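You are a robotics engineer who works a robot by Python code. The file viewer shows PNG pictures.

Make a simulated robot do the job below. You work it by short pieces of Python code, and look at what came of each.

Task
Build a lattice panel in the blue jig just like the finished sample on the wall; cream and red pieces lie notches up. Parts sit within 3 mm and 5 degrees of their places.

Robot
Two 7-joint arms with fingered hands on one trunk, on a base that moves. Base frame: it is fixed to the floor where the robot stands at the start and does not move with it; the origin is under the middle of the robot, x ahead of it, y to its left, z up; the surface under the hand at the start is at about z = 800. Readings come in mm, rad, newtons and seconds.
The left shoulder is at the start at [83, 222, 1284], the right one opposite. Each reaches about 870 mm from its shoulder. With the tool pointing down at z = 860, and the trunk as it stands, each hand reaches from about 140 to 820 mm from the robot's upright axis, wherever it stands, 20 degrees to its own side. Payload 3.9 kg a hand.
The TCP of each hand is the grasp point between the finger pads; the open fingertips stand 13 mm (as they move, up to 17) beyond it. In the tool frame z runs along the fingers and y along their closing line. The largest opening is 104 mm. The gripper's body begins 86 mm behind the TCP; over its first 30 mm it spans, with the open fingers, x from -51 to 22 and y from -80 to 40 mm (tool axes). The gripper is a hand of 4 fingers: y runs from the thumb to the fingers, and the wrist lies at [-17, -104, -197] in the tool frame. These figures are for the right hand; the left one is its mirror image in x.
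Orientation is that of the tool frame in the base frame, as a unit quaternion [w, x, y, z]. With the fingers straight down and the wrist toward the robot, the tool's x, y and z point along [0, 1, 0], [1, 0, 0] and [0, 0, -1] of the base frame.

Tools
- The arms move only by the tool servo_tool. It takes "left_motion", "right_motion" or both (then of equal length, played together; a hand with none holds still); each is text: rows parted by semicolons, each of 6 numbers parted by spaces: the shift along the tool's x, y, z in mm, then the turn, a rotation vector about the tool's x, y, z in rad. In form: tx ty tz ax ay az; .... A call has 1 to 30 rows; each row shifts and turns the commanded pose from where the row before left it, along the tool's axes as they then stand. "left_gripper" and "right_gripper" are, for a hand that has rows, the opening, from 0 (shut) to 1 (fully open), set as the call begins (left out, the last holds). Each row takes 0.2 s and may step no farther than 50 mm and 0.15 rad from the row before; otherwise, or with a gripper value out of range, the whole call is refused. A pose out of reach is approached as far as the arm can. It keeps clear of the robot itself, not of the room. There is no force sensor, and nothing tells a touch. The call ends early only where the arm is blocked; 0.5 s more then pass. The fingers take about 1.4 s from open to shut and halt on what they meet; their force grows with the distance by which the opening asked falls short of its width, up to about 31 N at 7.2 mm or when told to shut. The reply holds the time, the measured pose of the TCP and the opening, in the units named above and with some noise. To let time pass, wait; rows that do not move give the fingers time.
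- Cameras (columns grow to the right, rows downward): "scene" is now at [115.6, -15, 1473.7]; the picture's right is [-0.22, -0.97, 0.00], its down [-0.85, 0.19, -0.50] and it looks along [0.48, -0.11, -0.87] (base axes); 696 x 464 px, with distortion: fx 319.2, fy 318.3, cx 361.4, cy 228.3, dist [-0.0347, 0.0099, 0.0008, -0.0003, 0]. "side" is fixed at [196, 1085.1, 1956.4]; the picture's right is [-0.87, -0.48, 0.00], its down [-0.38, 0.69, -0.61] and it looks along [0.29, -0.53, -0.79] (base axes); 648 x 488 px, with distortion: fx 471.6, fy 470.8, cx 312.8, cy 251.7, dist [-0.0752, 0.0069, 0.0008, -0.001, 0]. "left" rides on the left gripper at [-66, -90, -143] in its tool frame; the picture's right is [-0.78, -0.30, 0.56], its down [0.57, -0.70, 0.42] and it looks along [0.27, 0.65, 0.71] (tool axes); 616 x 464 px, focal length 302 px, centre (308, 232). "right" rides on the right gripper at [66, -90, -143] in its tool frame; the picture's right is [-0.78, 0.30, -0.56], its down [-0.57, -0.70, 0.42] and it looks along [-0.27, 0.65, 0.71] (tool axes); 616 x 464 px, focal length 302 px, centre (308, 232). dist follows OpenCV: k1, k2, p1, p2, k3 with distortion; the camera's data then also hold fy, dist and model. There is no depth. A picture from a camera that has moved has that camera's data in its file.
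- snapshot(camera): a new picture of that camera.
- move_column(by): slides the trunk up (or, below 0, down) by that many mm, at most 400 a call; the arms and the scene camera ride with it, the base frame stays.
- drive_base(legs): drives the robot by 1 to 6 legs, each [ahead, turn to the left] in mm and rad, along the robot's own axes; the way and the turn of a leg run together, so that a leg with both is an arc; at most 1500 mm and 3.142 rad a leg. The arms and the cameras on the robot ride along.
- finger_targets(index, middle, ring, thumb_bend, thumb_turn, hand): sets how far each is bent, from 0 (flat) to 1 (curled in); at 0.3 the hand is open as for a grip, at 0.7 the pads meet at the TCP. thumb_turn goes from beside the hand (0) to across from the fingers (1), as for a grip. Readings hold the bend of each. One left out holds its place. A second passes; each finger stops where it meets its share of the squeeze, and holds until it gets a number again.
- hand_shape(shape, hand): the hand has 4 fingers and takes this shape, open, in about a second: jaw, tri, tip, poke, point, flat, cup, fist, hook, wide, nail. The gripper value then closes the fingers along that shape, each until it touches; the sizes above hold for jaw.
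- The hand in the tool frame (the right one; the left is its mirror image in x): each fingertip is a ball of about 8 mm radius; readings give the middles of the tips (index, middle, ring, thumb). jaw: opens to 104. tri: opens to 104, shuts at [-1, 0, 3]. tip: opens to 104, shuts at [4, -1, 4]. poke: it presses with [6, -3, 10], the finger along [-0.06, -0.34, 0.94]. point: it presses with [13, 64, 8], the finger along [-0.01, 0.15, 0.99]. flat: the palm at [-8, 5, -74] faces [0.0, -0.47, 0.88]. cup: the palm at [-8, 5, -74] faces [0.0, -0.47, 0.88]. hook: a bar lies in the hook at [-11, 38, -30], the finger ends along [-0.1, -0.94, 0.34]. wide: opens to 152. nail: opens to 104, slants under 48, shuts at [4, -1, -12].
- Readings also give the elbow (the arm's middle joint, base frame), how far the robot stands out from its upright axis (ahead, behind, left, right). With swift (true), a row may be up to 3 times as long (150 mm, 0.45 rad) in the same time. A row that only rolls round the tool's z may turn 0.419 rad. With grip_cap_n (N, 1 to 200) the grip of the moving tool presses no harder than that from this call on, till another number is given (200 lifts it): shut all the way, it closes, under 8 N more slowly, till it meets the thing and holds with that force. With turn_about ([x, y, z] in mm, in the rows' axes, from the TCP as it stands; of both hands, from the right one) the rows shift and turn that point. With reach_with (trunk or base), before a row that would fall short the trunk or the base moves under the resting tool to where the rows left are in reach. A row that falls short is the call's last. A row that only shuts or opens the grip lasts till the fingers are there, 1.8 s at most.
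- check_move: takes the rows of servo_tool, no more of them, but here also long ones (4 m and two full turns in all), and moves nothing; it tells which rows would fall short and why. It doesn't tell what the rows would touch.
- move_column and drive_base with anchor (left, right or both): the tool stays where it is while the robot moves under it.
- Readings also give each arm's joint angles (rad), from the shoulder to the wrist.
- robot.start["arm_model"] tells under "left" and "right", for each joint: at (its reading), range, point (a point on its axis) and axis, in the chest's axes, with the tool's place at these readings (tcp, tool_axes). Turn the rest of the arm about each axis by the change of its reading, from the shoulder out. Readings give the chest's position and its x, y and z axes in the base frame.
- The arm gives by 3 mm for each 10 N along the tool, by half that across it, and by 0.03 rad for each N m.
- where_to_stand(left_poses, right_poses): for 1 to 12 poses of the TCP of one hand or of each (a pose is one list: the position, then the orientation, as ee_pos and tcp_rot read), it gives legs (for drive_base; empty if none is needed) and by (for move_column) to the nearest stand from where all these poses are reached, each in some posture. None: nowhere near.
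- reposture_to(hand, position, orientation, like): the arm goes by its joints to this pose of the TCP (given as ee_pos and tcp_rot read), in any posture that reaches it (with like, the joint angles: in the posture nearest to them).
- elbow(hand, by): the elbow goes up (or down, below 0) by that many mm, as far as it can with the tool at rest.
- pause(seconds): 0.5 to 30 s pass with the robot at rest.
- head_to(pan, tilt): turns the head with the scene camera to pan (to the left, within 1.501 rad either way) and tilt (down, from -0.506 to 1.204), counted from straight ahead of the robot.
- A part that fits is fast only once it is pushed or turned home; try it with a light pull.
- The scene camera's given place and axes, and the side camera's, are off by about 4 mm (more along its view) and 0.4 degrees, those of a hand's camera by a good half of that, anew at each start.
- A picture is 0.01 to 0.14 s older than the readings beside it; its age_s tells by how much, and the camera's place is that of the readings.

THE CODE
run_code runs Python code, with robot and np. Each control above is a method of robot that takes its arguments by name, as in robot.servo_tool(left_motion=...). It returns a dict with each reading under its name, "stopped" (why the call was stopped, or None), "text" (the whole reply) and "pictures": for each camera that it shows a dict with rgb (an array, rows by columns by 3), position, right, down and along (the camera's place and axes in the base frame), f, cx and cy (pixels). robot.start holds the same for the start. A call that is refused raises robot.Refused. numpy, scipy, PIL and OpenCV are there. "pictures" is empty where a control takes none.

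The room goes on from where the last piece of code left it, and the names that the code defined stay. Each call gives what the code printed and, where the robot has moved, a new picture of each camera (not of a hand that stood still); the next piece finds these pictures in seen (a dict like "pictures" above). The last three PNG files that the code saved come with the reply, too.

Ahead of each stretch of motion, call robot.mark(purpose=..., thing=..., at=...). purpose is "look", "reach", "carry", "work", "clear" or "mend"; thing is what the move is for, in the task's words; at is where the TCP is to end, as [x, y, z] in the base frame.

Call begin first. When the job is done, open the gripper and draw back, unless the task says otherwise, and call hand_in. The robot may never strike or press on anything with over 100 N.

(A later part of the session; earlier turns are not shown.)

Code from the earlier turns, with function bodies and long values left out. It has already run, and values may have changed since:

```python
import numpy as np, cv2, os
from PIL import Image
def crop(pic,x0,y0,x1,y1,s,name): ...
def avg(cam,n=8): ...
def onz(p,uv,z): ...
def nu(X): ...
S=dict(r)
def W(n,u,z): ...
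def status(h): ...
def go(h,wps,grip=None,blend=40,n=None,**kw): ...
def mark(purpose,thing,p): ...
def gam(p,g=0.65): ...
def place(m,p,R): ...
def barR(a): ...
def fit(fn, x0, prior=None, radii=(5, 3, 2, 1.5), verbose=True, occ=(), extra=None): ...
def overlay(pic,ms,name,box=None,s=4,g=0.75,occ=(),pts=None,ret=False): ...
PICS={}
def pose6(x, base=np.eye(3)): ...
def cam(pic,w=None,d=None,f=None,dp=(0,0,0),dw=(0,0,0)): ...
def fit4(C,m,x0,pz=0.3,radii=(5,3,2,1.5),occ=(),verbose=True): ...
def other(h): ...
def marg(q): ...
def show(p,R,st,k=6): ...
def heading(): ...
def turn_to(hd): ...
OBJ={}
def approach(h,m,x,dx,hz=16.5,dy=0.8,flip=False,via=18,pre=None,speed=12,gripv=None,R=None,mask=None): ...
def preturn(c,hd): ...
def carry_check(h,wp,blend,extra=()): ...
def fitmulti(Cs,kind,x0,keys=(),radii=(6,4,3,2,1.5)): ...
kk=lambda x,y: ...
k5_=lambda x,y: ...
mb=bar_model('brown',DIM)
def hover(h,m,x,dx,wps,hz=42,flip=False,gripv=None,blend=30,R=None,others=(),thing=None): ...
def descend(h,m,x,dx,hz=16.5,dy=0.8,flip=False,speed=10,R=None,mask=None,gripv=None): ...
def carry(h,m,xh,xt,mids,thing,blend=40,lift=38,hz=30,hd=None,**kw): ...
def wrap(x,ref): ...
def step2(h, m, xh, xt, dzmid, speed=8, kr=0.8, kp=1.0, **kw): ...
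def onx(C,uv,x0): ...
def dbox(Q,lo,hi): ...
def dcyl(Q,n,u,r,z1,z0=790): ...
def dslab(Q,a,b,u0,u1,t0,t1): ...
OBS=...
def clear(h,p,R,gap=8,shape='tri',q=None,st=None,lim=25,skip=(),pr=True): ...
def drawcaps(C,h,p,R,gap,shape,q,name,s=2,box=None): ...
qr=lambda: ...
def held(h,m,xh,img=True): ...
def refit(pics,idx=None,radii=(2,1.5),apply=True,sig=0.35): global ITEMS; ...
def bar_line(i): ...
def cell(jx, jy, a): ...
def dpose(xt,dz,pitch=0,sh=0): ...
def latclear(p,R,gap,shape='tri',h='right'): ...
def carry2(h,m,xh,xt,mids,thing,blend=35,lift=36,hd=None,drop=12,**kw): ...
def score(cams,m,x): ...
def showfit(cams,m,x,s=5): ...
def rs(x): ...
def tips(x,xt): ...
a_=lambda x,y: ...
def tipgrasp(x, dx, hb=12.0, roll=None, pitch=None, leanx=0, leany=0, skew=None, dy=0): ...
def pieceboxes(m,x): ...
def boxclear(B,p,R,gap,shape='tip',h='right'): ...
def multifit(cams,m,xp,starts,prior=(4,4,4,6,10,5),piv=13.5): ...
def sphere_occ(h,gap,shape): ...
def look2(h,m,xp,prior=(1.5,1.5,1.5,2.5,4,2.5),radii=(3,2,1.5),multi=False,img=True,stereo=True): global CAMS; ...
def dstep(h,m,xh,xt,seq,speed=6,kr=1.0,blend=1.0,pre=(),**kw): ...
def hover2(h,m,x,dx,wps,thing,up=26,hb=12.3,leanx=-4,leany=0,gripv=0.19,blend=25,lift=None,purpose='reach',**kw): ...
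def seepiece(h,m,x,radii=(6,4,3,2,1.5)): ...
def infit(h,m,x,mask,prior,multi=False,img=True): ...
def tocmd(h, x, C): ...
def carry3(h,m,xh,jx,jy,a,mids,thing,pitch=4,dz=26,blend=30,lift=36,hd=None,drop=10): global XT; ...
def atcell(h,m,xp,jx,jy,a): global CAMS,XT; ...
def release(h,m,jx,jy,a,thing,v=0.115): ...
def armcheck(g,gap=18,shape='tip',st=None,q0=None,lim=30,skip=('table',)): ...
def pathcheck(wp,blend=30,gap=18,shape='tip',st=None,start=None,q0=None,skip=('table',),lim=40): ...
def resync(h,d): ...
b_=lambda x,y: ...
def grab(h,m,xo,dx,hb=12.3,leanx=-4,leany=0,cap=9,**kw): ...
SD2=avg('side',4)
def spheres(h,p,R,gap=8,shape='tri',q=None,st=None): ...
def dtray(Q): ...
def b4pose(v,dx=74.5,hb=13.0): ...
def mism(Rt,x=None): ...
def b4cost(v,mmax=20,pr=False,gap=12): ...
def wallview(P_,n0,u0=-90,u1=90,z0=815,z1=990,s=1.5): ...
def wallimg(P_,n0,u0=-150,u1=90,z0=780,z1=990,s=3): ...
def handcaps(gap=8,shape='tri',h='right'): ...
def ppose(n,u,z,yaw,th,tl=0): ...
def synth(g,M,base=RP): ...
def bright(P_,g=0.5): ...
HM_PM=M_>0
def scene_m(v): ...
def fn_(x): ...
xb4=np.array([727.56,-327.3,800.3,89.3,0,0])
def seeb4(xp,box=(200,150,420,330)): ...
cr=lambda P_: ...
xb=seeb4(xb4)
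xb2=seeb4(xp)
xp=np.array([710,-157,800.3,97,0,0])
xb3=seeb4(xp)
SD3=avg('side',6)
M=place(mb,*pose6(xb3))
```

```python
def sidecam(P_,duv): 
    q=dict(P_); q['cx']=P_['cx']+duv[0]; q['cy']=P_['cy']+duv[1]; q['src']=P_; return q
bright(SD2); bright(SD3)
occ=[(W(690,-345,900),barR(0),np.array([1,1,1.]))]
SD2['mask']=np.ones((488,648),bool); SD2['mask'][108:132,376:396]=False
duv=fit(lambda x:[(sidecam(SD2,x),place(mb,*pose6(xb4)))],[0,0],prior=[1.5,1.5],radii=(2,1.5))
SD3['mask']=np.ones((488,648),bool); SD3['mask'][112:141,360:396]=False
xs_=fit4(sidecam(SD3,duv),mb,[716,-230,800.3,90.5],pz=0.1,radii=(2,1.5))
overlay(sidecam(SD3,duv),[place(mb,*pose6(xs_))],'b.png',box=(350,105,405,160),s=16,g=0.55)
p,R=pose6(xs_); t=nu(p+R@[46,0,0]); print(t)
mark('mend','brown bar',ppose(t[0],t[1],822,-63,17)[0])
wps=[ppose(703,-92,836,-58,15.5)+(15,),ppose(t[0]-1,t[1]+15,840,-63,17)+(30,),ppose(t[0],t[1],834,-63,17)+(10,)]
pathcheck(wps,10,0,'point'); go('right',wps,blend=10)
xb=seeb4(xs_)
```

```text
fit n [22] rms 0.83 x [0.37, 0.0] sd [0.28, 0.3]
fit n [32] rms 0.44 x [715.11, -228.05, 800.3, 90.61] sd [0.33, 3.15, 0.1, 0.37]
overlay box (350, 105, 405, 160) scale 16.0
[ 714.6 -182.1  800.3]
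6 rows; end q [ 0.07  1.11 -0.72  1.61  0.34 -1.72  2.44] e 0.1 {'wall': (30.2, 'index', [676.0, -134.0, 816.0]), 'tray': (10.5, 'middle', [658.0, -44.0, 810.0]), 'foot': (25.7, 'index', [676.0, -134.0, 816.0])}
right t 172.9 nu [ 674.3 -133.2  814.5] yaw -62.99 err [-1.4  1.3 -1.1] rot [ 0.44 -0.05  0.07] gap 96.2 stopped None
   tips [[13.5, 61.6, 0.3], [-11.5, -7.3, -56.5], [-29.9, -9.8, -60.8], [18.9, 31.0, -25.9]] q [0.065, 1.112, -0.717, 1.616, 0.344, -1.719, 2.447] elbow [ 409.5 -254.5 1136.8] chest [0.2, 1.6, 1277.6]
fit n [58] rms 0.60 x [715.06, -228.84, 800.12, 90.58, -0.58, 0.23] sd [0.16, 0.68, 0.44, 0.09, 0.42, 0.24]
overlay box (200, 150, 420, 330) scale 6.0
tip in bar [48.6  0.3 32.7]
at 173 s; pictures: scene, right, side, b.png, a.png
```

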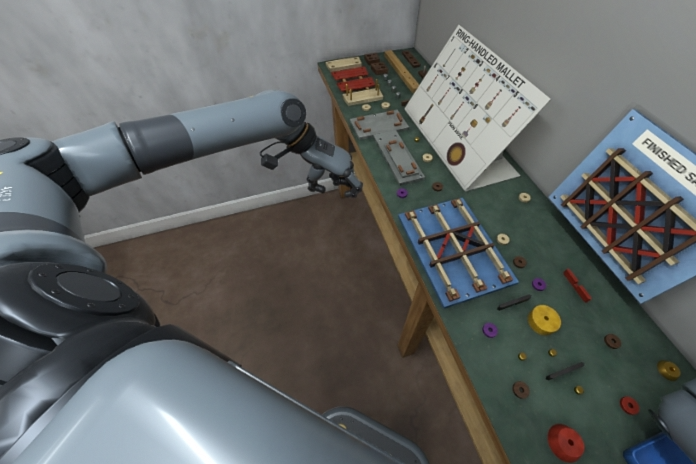

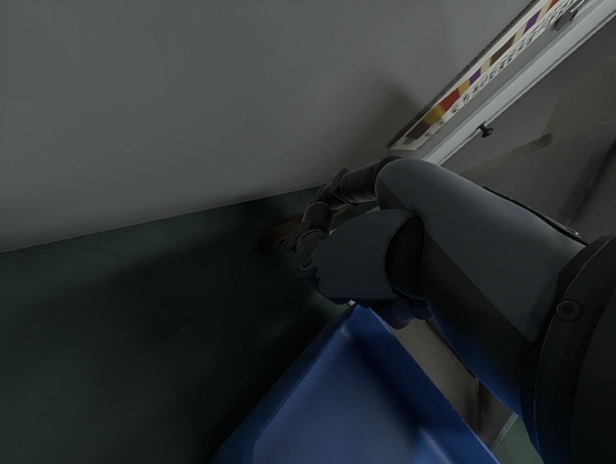

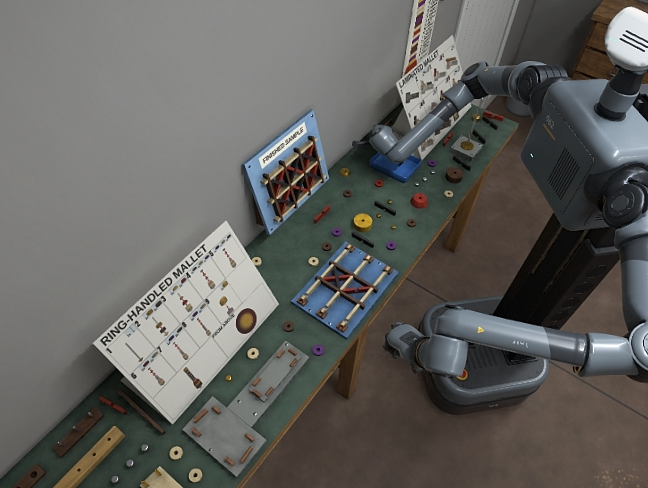

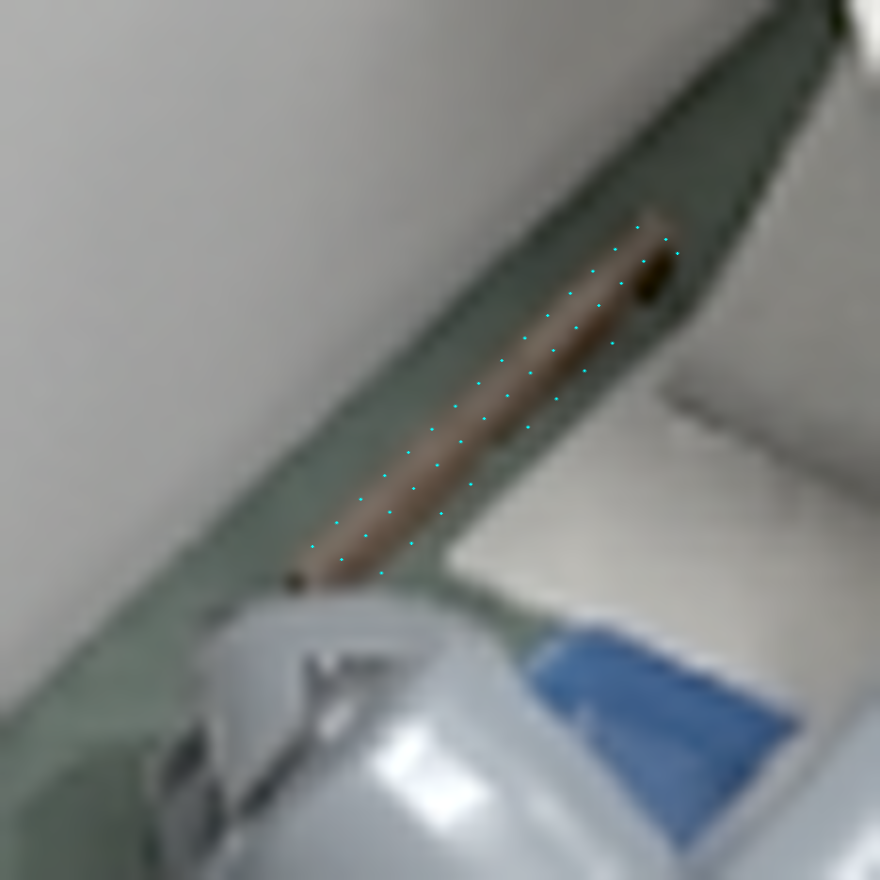

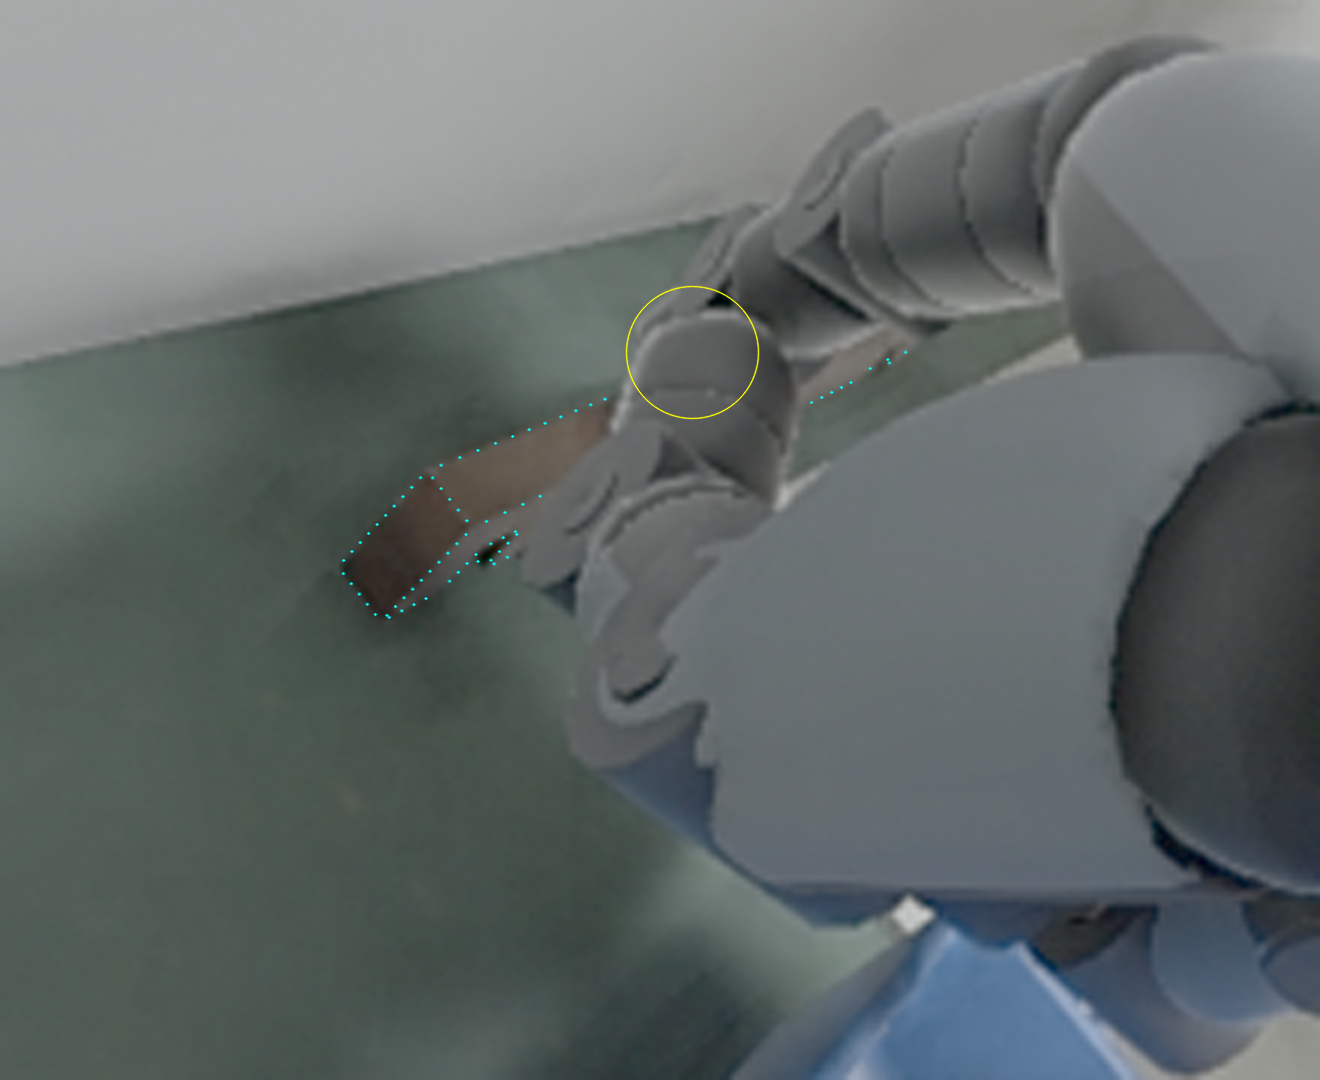

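```python
mark('work','brown bar',ppose(689,-28,822,-56,15)[0])
go('right',[ppose(714.9,-182,827,-63,17)+(7,),ppose(714.9,-182,822.0,-63,17)+(3,)],blend=0.3)
go('right',[ppose(702.5,-102,822.0,-59.5,16)+(14,)])
xb=seeb4(np.array([706,-151,800.3,94,0,0])); print(S['right_bend'])
```

```text
right t 173.9 nu [ 673.8 -133.9  806.2] yaw -62.85 err [-2.2  0.5  2.6] rot [0.19 0.04 0.16] gap 0.1 stopped None
   tips [[13.7, 63.7, 1.0], [-11.5, -7.3, -56.5], [-29.9, -9.8, -60.8], [18.9, 31.0, -25.9]] q [0.075, 1.089, -0.735, 1.576, 0.328, -1.703, 2.449] elbow [ 409.  -253.1 1128.6] chest [-0.4, 1.8, 1277.7]
right t 175.8 nu [657.5 -56.  806.7] yaw -59.49 err [-3.2  0.5  2. ] rot [-0.27  0.36 -0.11] gap 0.1 stopped None
   tips [[12.4, 62.5, -0.3], [-11.5, -7.3, -56.5], [-29.9, -9.8, -60.8], [18.9, 31.0, -25.9]] q [0.206, 0.977, -0.81, 1.571, 0.298, -1.805, 2.436] elbow [ 418.4 -213.2 1107. ] chest [0.1, 0.7, 1277.8]
fit n [45] rms 0.65 x [703.46, -151.87, 799.74, 92.19, -0.84, 0.38] sd [0.22, 0.72, 0.45, 0.13, 0.56, 0.24]
overlay box (200, 150, 420, 330) scale 6.0
tip in bar [50.2  0.4 24. ]
[0.29, 1.0, 1.0, 1.0, 0.87]
at 176 s; pictures: scene, right, side, a.png
```

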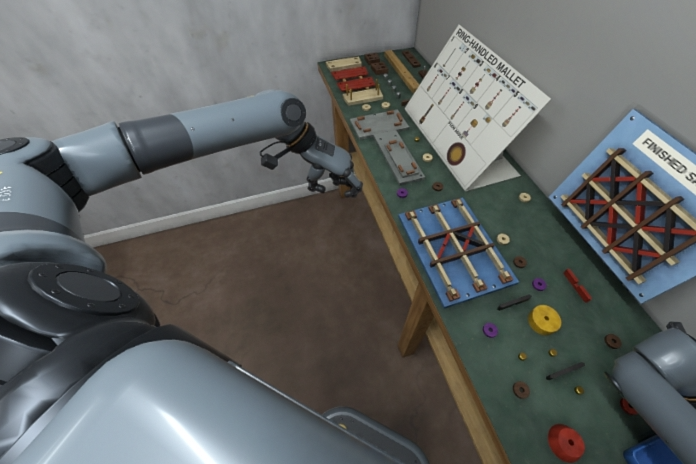

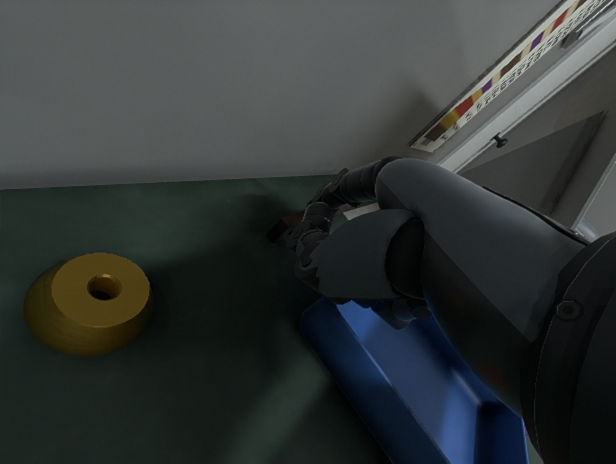

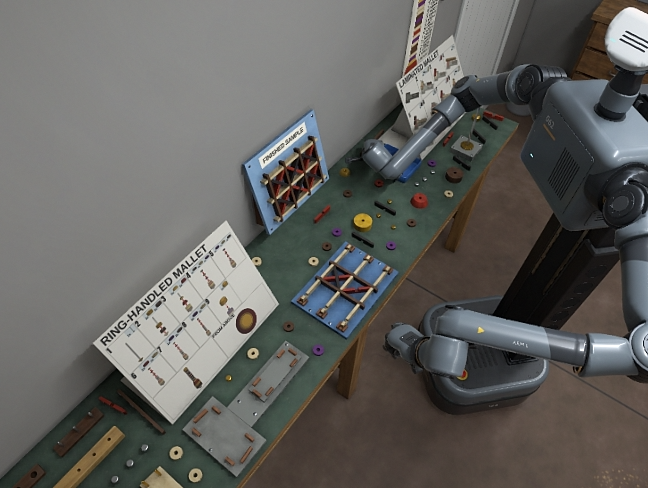

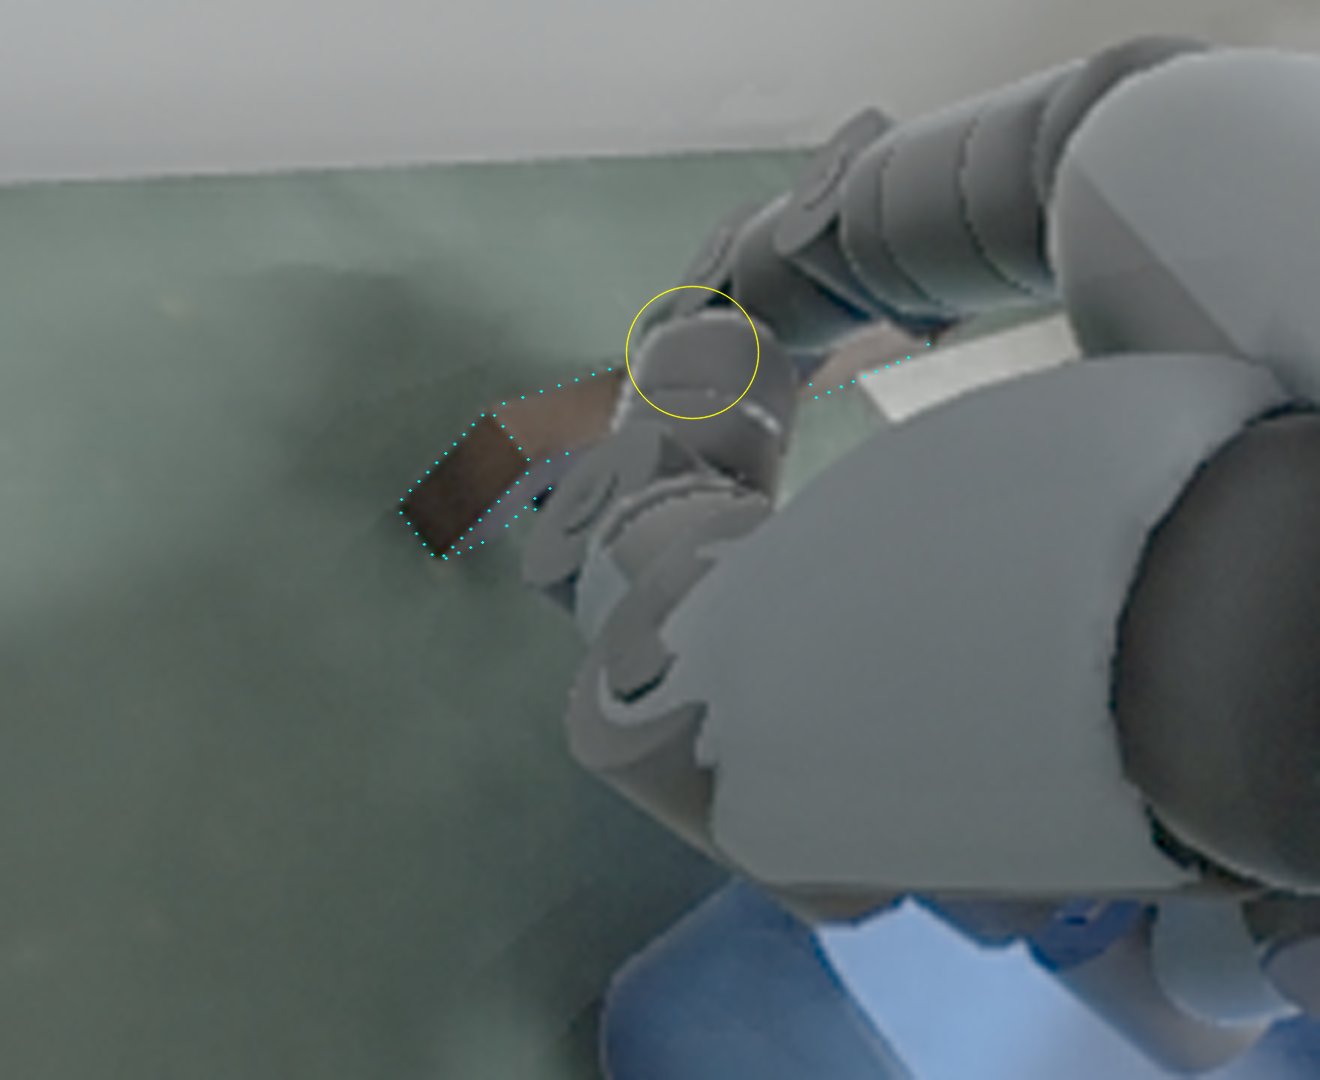

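```python
go('right',[ppose(692,-28,822.0,-53.5,15)+(14,)])
xb=seeb4(np.array([697,-79,800.3,97,0,0])); print(S['right_bend'])
```

```text
right t 177.7 nu [643.9  13.1 807. ] yaw -53.19 err [-1.5  0.   1.3] rot [0.32 0.31 0.28] gap 0.1 stopped None
   tips [[12.6, 62.6, 0.3], [-11.5, -7.3, -56.5], [-29.9, -9.8, -60.8], [18.9, 31.0, -25.9]] q [0.304, 0.885, -0.885, 1.56, 0.257, -1.829, 2.409] elbow [ 423.6 -180.9 1093.1] chest [-0.7, -0.5, 1277.9]
fit n [8] rms 0.48 x [700.91, -77.91, 800.4, 100.49, -0.55, 0.0] sd [0.38, 1.09, 0.49, 0.34, 2.02, 0.29]
overlay box (200, 150, 420, 330) scale 6.0
tip in bar [51.1  0.2 21.3]
[0.3, 1.0, 1.0, 1.0, 0.87]
at 178 s; pictures: scene, right, side, a.png
```

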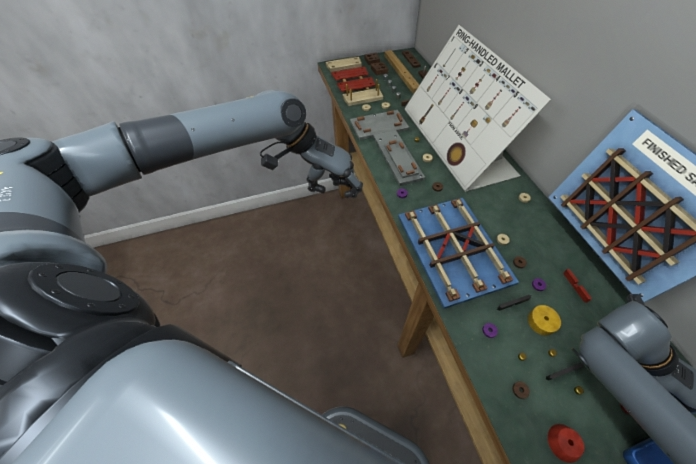

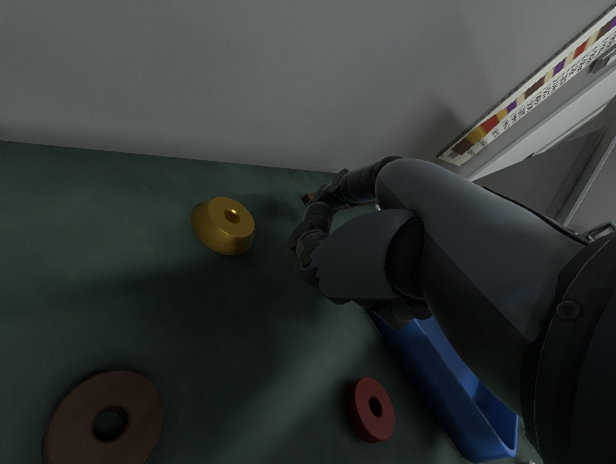

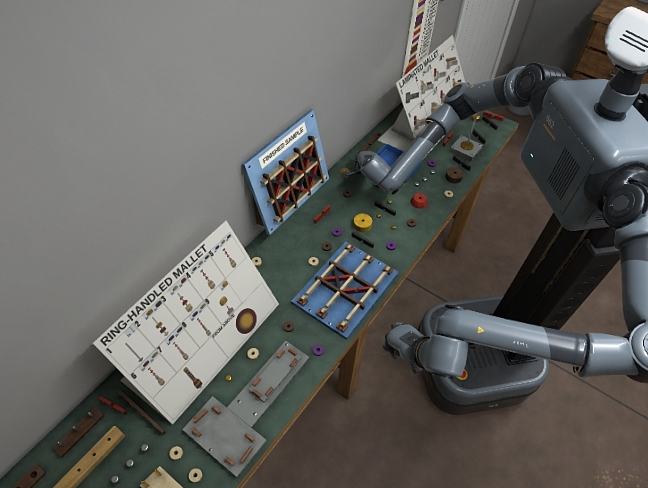

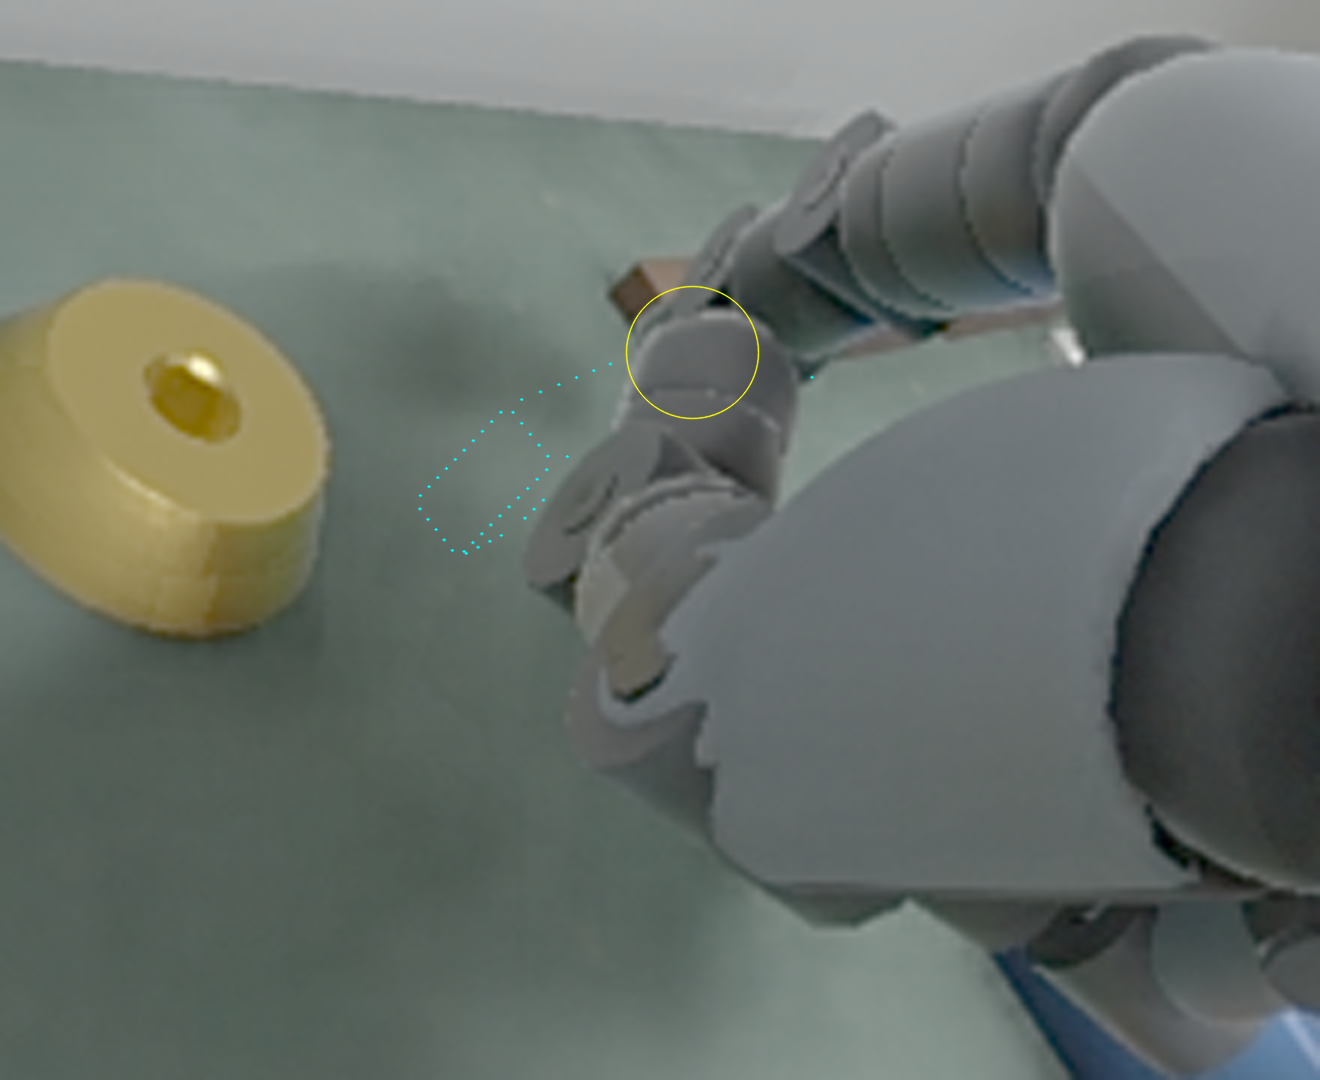

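```python
A=PICS[list(PICS)[-1]]; crop(gam(A,0.45),285,175,395,235,12,'a.png')
SD3=avg('side',8); crop(gam(SD3,0.55),335,110,405,180,14,'b.png')
C=cam(A)
for nm,uv,z in[('bottom back',(200+610/6,150+292/6),800.3),('top back 18',(200+637/6,150+262/6),818.2),('top back 8',(200+637/6,150+262/6),808.3)]: print(nm,nu(onz(C,uv,z)))
```

```text
bottom back [718.1 -55.9 800.3]
top back 18 [708.8 -35.7 818.2]
top back 8 [716.9 -53.2 808.3]
at 178 s; pictures: a.png, b.png
```

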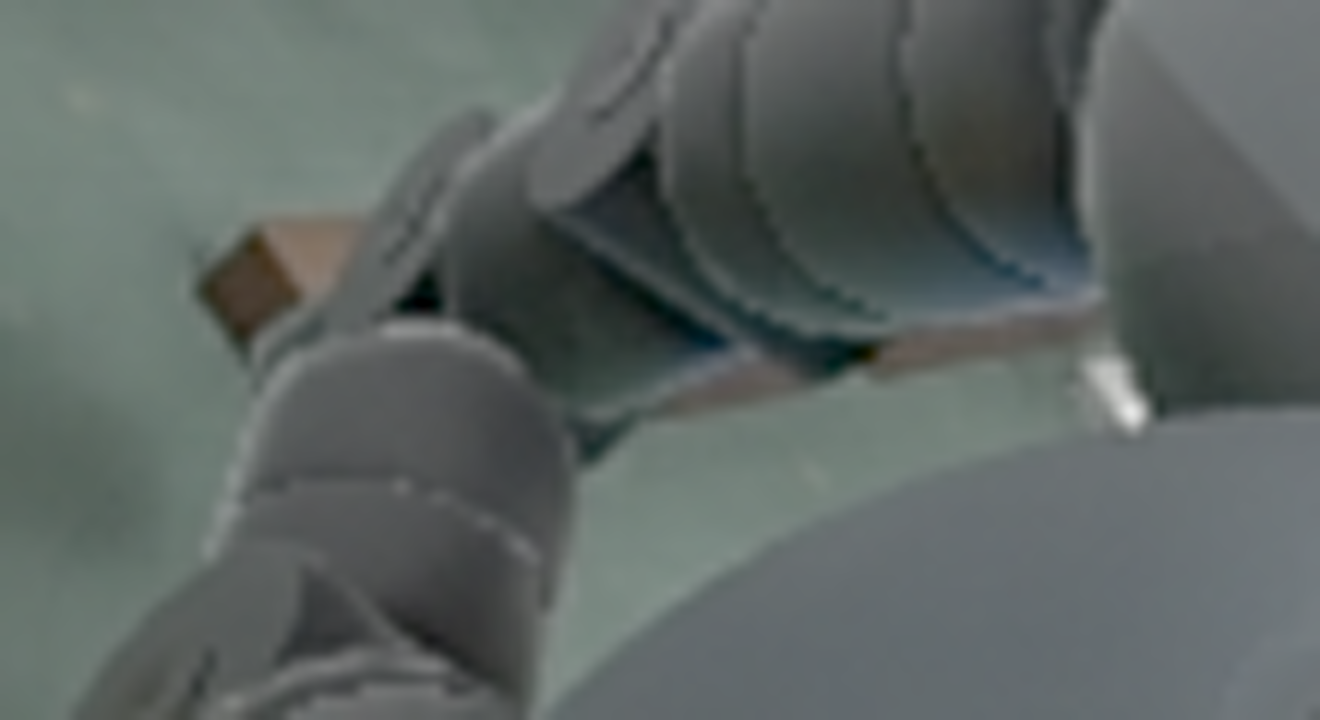

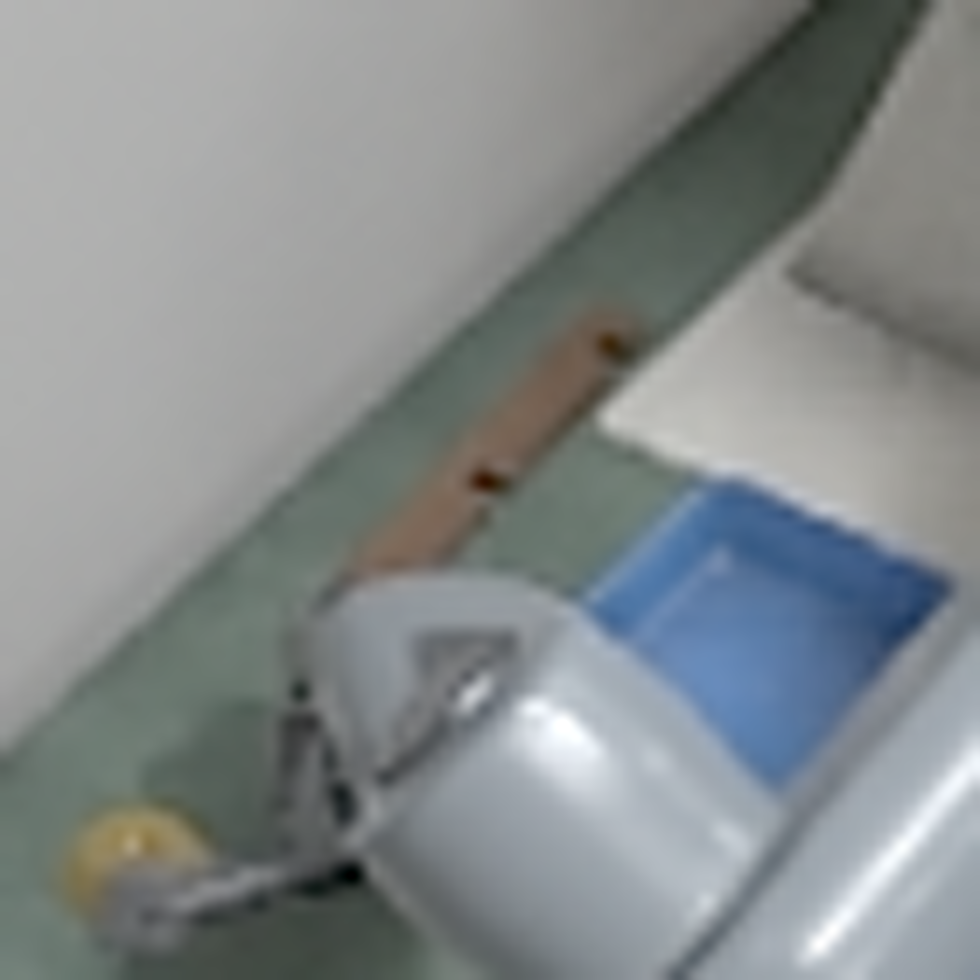

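```python
bright(SD3); SD3['mask']=np.ones((488,648),bool); SD3['mask'][125:151,355:386]=False
A['mask']=HM_PM.copy(); A['mask'][185:206,296:315]=False
xf=fit(lambda x:[(sidecam(SD3,duv),place(mb,*pose6([x[0],x[1],804.3,x[2],90,0]))),(cam(A),place(mb,*pose6([x[0],x[1],804.3,x[2],90,0])))],[701,-139,91],prior=[3,4,2],radii=(3,2,1.5))
xf=np.array([xf[0],xf[1],804.3,xf[2],90,0]); M=place(mb,*pose6(xf))
overlay(sidecam(SD3,duv),[M],'b.png',box=(345,120,395,170),s=18,g=0.55); C=cam(A); C.pop('mask'); overlay(C,[M],'a.png',box=(285,175,395,235),s=12,g=0.45)
Q=cam(A); print('red washer',nu(onz(Q,(374,407),807)),'brown washer',nu(onz(Q,(110,424),808)),'cap',nu(onz(Q,(232,215),811)))
```

```text
fit n [24, 20] rms 0.67 x [703.29, -138.71, 92.73] sd [0.14, 0.33, 0.13]
overlay box (345, 120, 395, 170) scale 18.0
overlay box (285, 175, 395, 235) scale 12.0
red washer [571.6  14.2 807. ] brown washer [631.  122.1 808. ] cap [700.   37.4 811. ]
at 178 s; pictures: b.png, a.png
```

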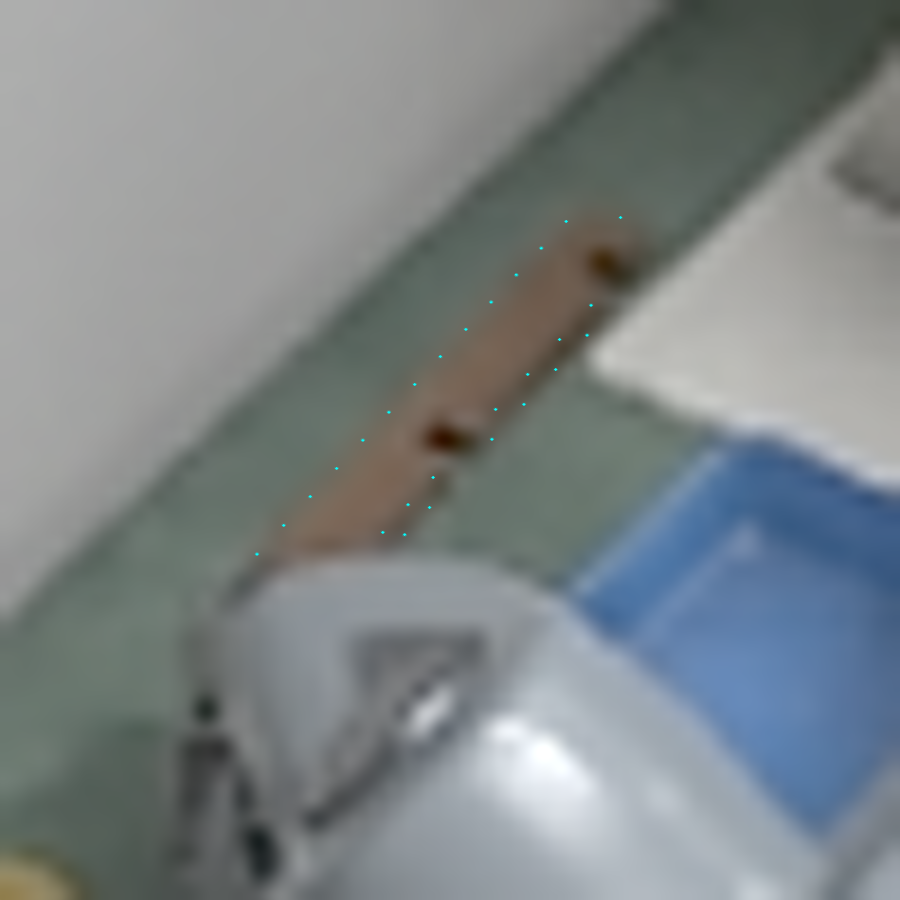

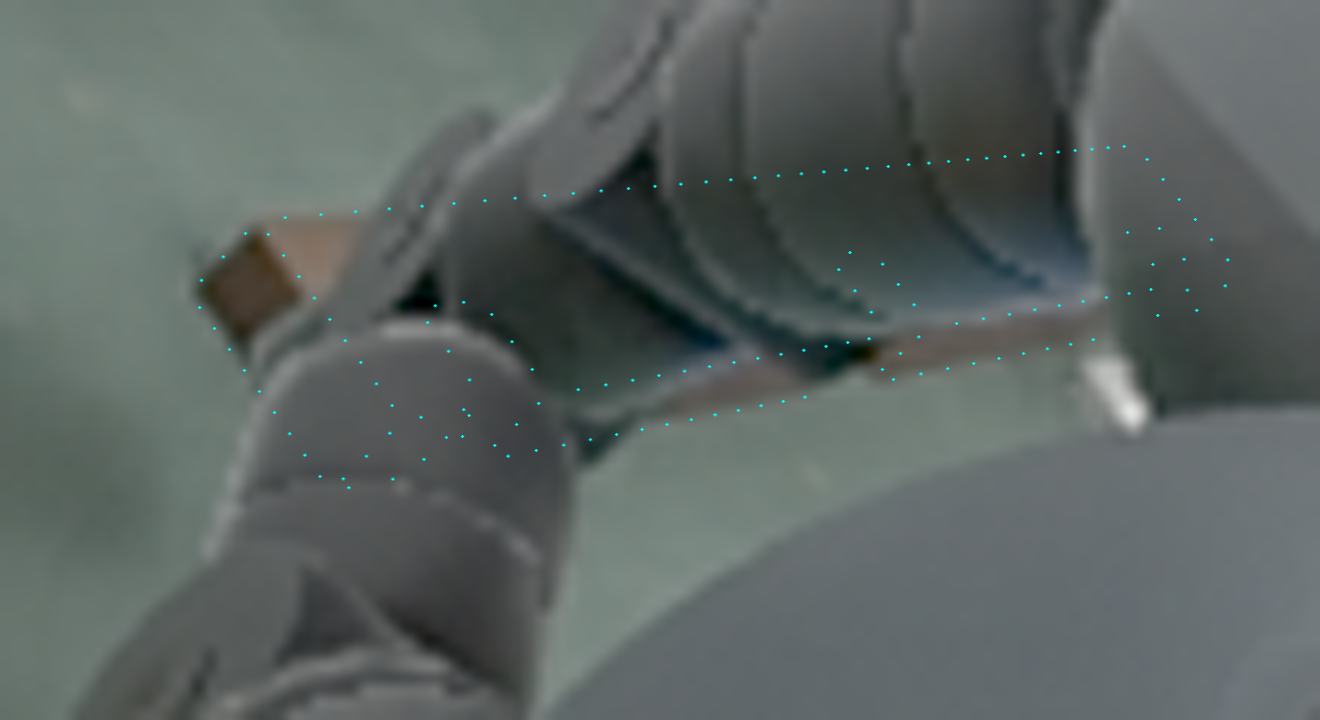

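```python
import inspect
ims=[]
for c in ['scene','side','left','right']:
    p=avg(c,4); PICS['now_'+c]=p
Image.fromarray(cv2.resize(PICS['now_scene']['rgb'],None,fx=2,fy=2,interpolation=cv2.INTER_CUBIC)).save('a.png')
Image.fromarray(cv2.resize(PICS['now_side']['rgb'],None,fx=2,fy=2,interpolation=cv2.INTER_CUBIC)).save('b.png')
Image.fromarray(cv2.resize(PICS['now_right']['rgb'],None,fx=2,fy=2,interpolation=cv2.INTER_CUBIC)).save('c.png')
status('right'); status('left'); print(OBS); print(OBJ); print(xf)
import os; print(os.getcwd())
```

```text
right t 177.7 nu [643.9  13.1 807. ] yaw -53.19 err [-1.5  0.   1.3] rot [0.32 0.31 0.28] gap 0.1 stopped None
   tips [[12.6, 62.6, 0.3], [-11.5, -7.3, -56.5], [-29.9, -9.8, -60.8], [18.9, 31.0, -25.9]] q [0.304, 0.885, -0.885, 1.56, 0.257, -1.829, 2.409] elbow [ 423.6 -180.9 1093.1] chest [-0.7, -0.5, 1277.9]
left t 177.7 nu [165.8 590.2 936.5] yaw -21.89 err [0.6 0.  0.6] rot [-0.12  0.2   0.14] gap 42.6 stopped None
   tips [[-10.2, 27.2, -11.7], [11.6, -3.2, -47.3], [30.1, -6.9, -54.5], [0.4, -29.5, -13.0]] q [0.482, 1.309, -0.663, 1.78, 1.806, -0.953, -0.853] elbow [-220.2  472.4 1217.8] chest [-0.7, -0.5, 1277.9]
{'wall': <function <lambda> at 0x7f12c91c8360>, 'table': <function <lambda> at 0x7f12c8e3cb80>, 'signL': <function <lambda> at 0x7f12c8e3d580>, 'gusset': <function <lambda> at 0x7f12c8ed1300>, 'rod': <function <lambda> at 0x7f12c8e3d300>, 'rodplate': <function <lambda> at 0x7f12c8e3d8a0>, 'tray': <function dtray at 0x7f12c8e3d080>, 'yellow': <function <lambda> at 0x7f12c8e3c680>, 'cone': <function <lambda> at 0x7f12c8e3c900>, 'browndisk': <function <lambda> at 0x7f12c8e3c360>, 'signR': <function <lambda> at 0x7f12c8e3dd00>, 'sample': <function <lambda> at 0x7f12c8e3db20>, 'foot': <function <lambda> at 0x7f12c8e3ccc0>,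 'cap': <function <lambda> at 0x7f12c8ed02c0>}
{'C': array([ 326.91204648, -455.12376007,  801.18484495,   89.47171235,
          0.        ,    0.        ]), 'k5': array([ 400.80937184, -433.65960914,  800.1655264 ,  -27.53841891,
          0.        ,    0.        ]), 'k4': array([ 386.02505643, -250.14433994,  800.12571319,  -16.16797338,
          0.        ,    0.        ]), 'r4': array([ 486.67301899, -342.58074657,  800.07263735,   92.07055198,
          0.        ,    0.        ]), 'b1': array([595.0984626 , 168.20120922, 799.0832129 ,  89.56219196,
         0.        ,   0.        ]), 'b2': array([341.7668294 ,  36.56087299, 800.15963958,  89.1536613 ,
         0.        ,   0.        ]), 'k2': array([491.03577619, 107.7364372 , 800.56293884,  -0.77189111,
         0.        ,   0.        ]), 'k1': array([477.24703479, 264.75430819, 801.21247766,  -0.40122153,
         0.        ,   0.        ]), 'k3': array([701.56577938, -92.26150051, 800.1182057 ,  99.46190212,
         0.        ,   0.        ]), 'b4': array([ 727.22443137, -325.39830728,  800.37421739,   89.90929385,
          0.        ,    0.        ]), 'r1': array([641.98291623, 252.94754912, 800.75875684,  88.7696833 ,
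         0.        ,   0.        ]), 'r2': array([378.02580274, 268.43270236, 800.39004849,  -0.16943493,
         0.        ,   0.        ]), 'r3': array([370.15597588, 189.44831996, 800.1038276 ,  -0.48601058,
         0.        ,   0.        ])}
[ 703.29335421 -138.71253263  804.3          92.72921731   90.
    0.        ]
/workdir/runs/start0
at 178 s; pictures: a.png, b.png, c.png
```

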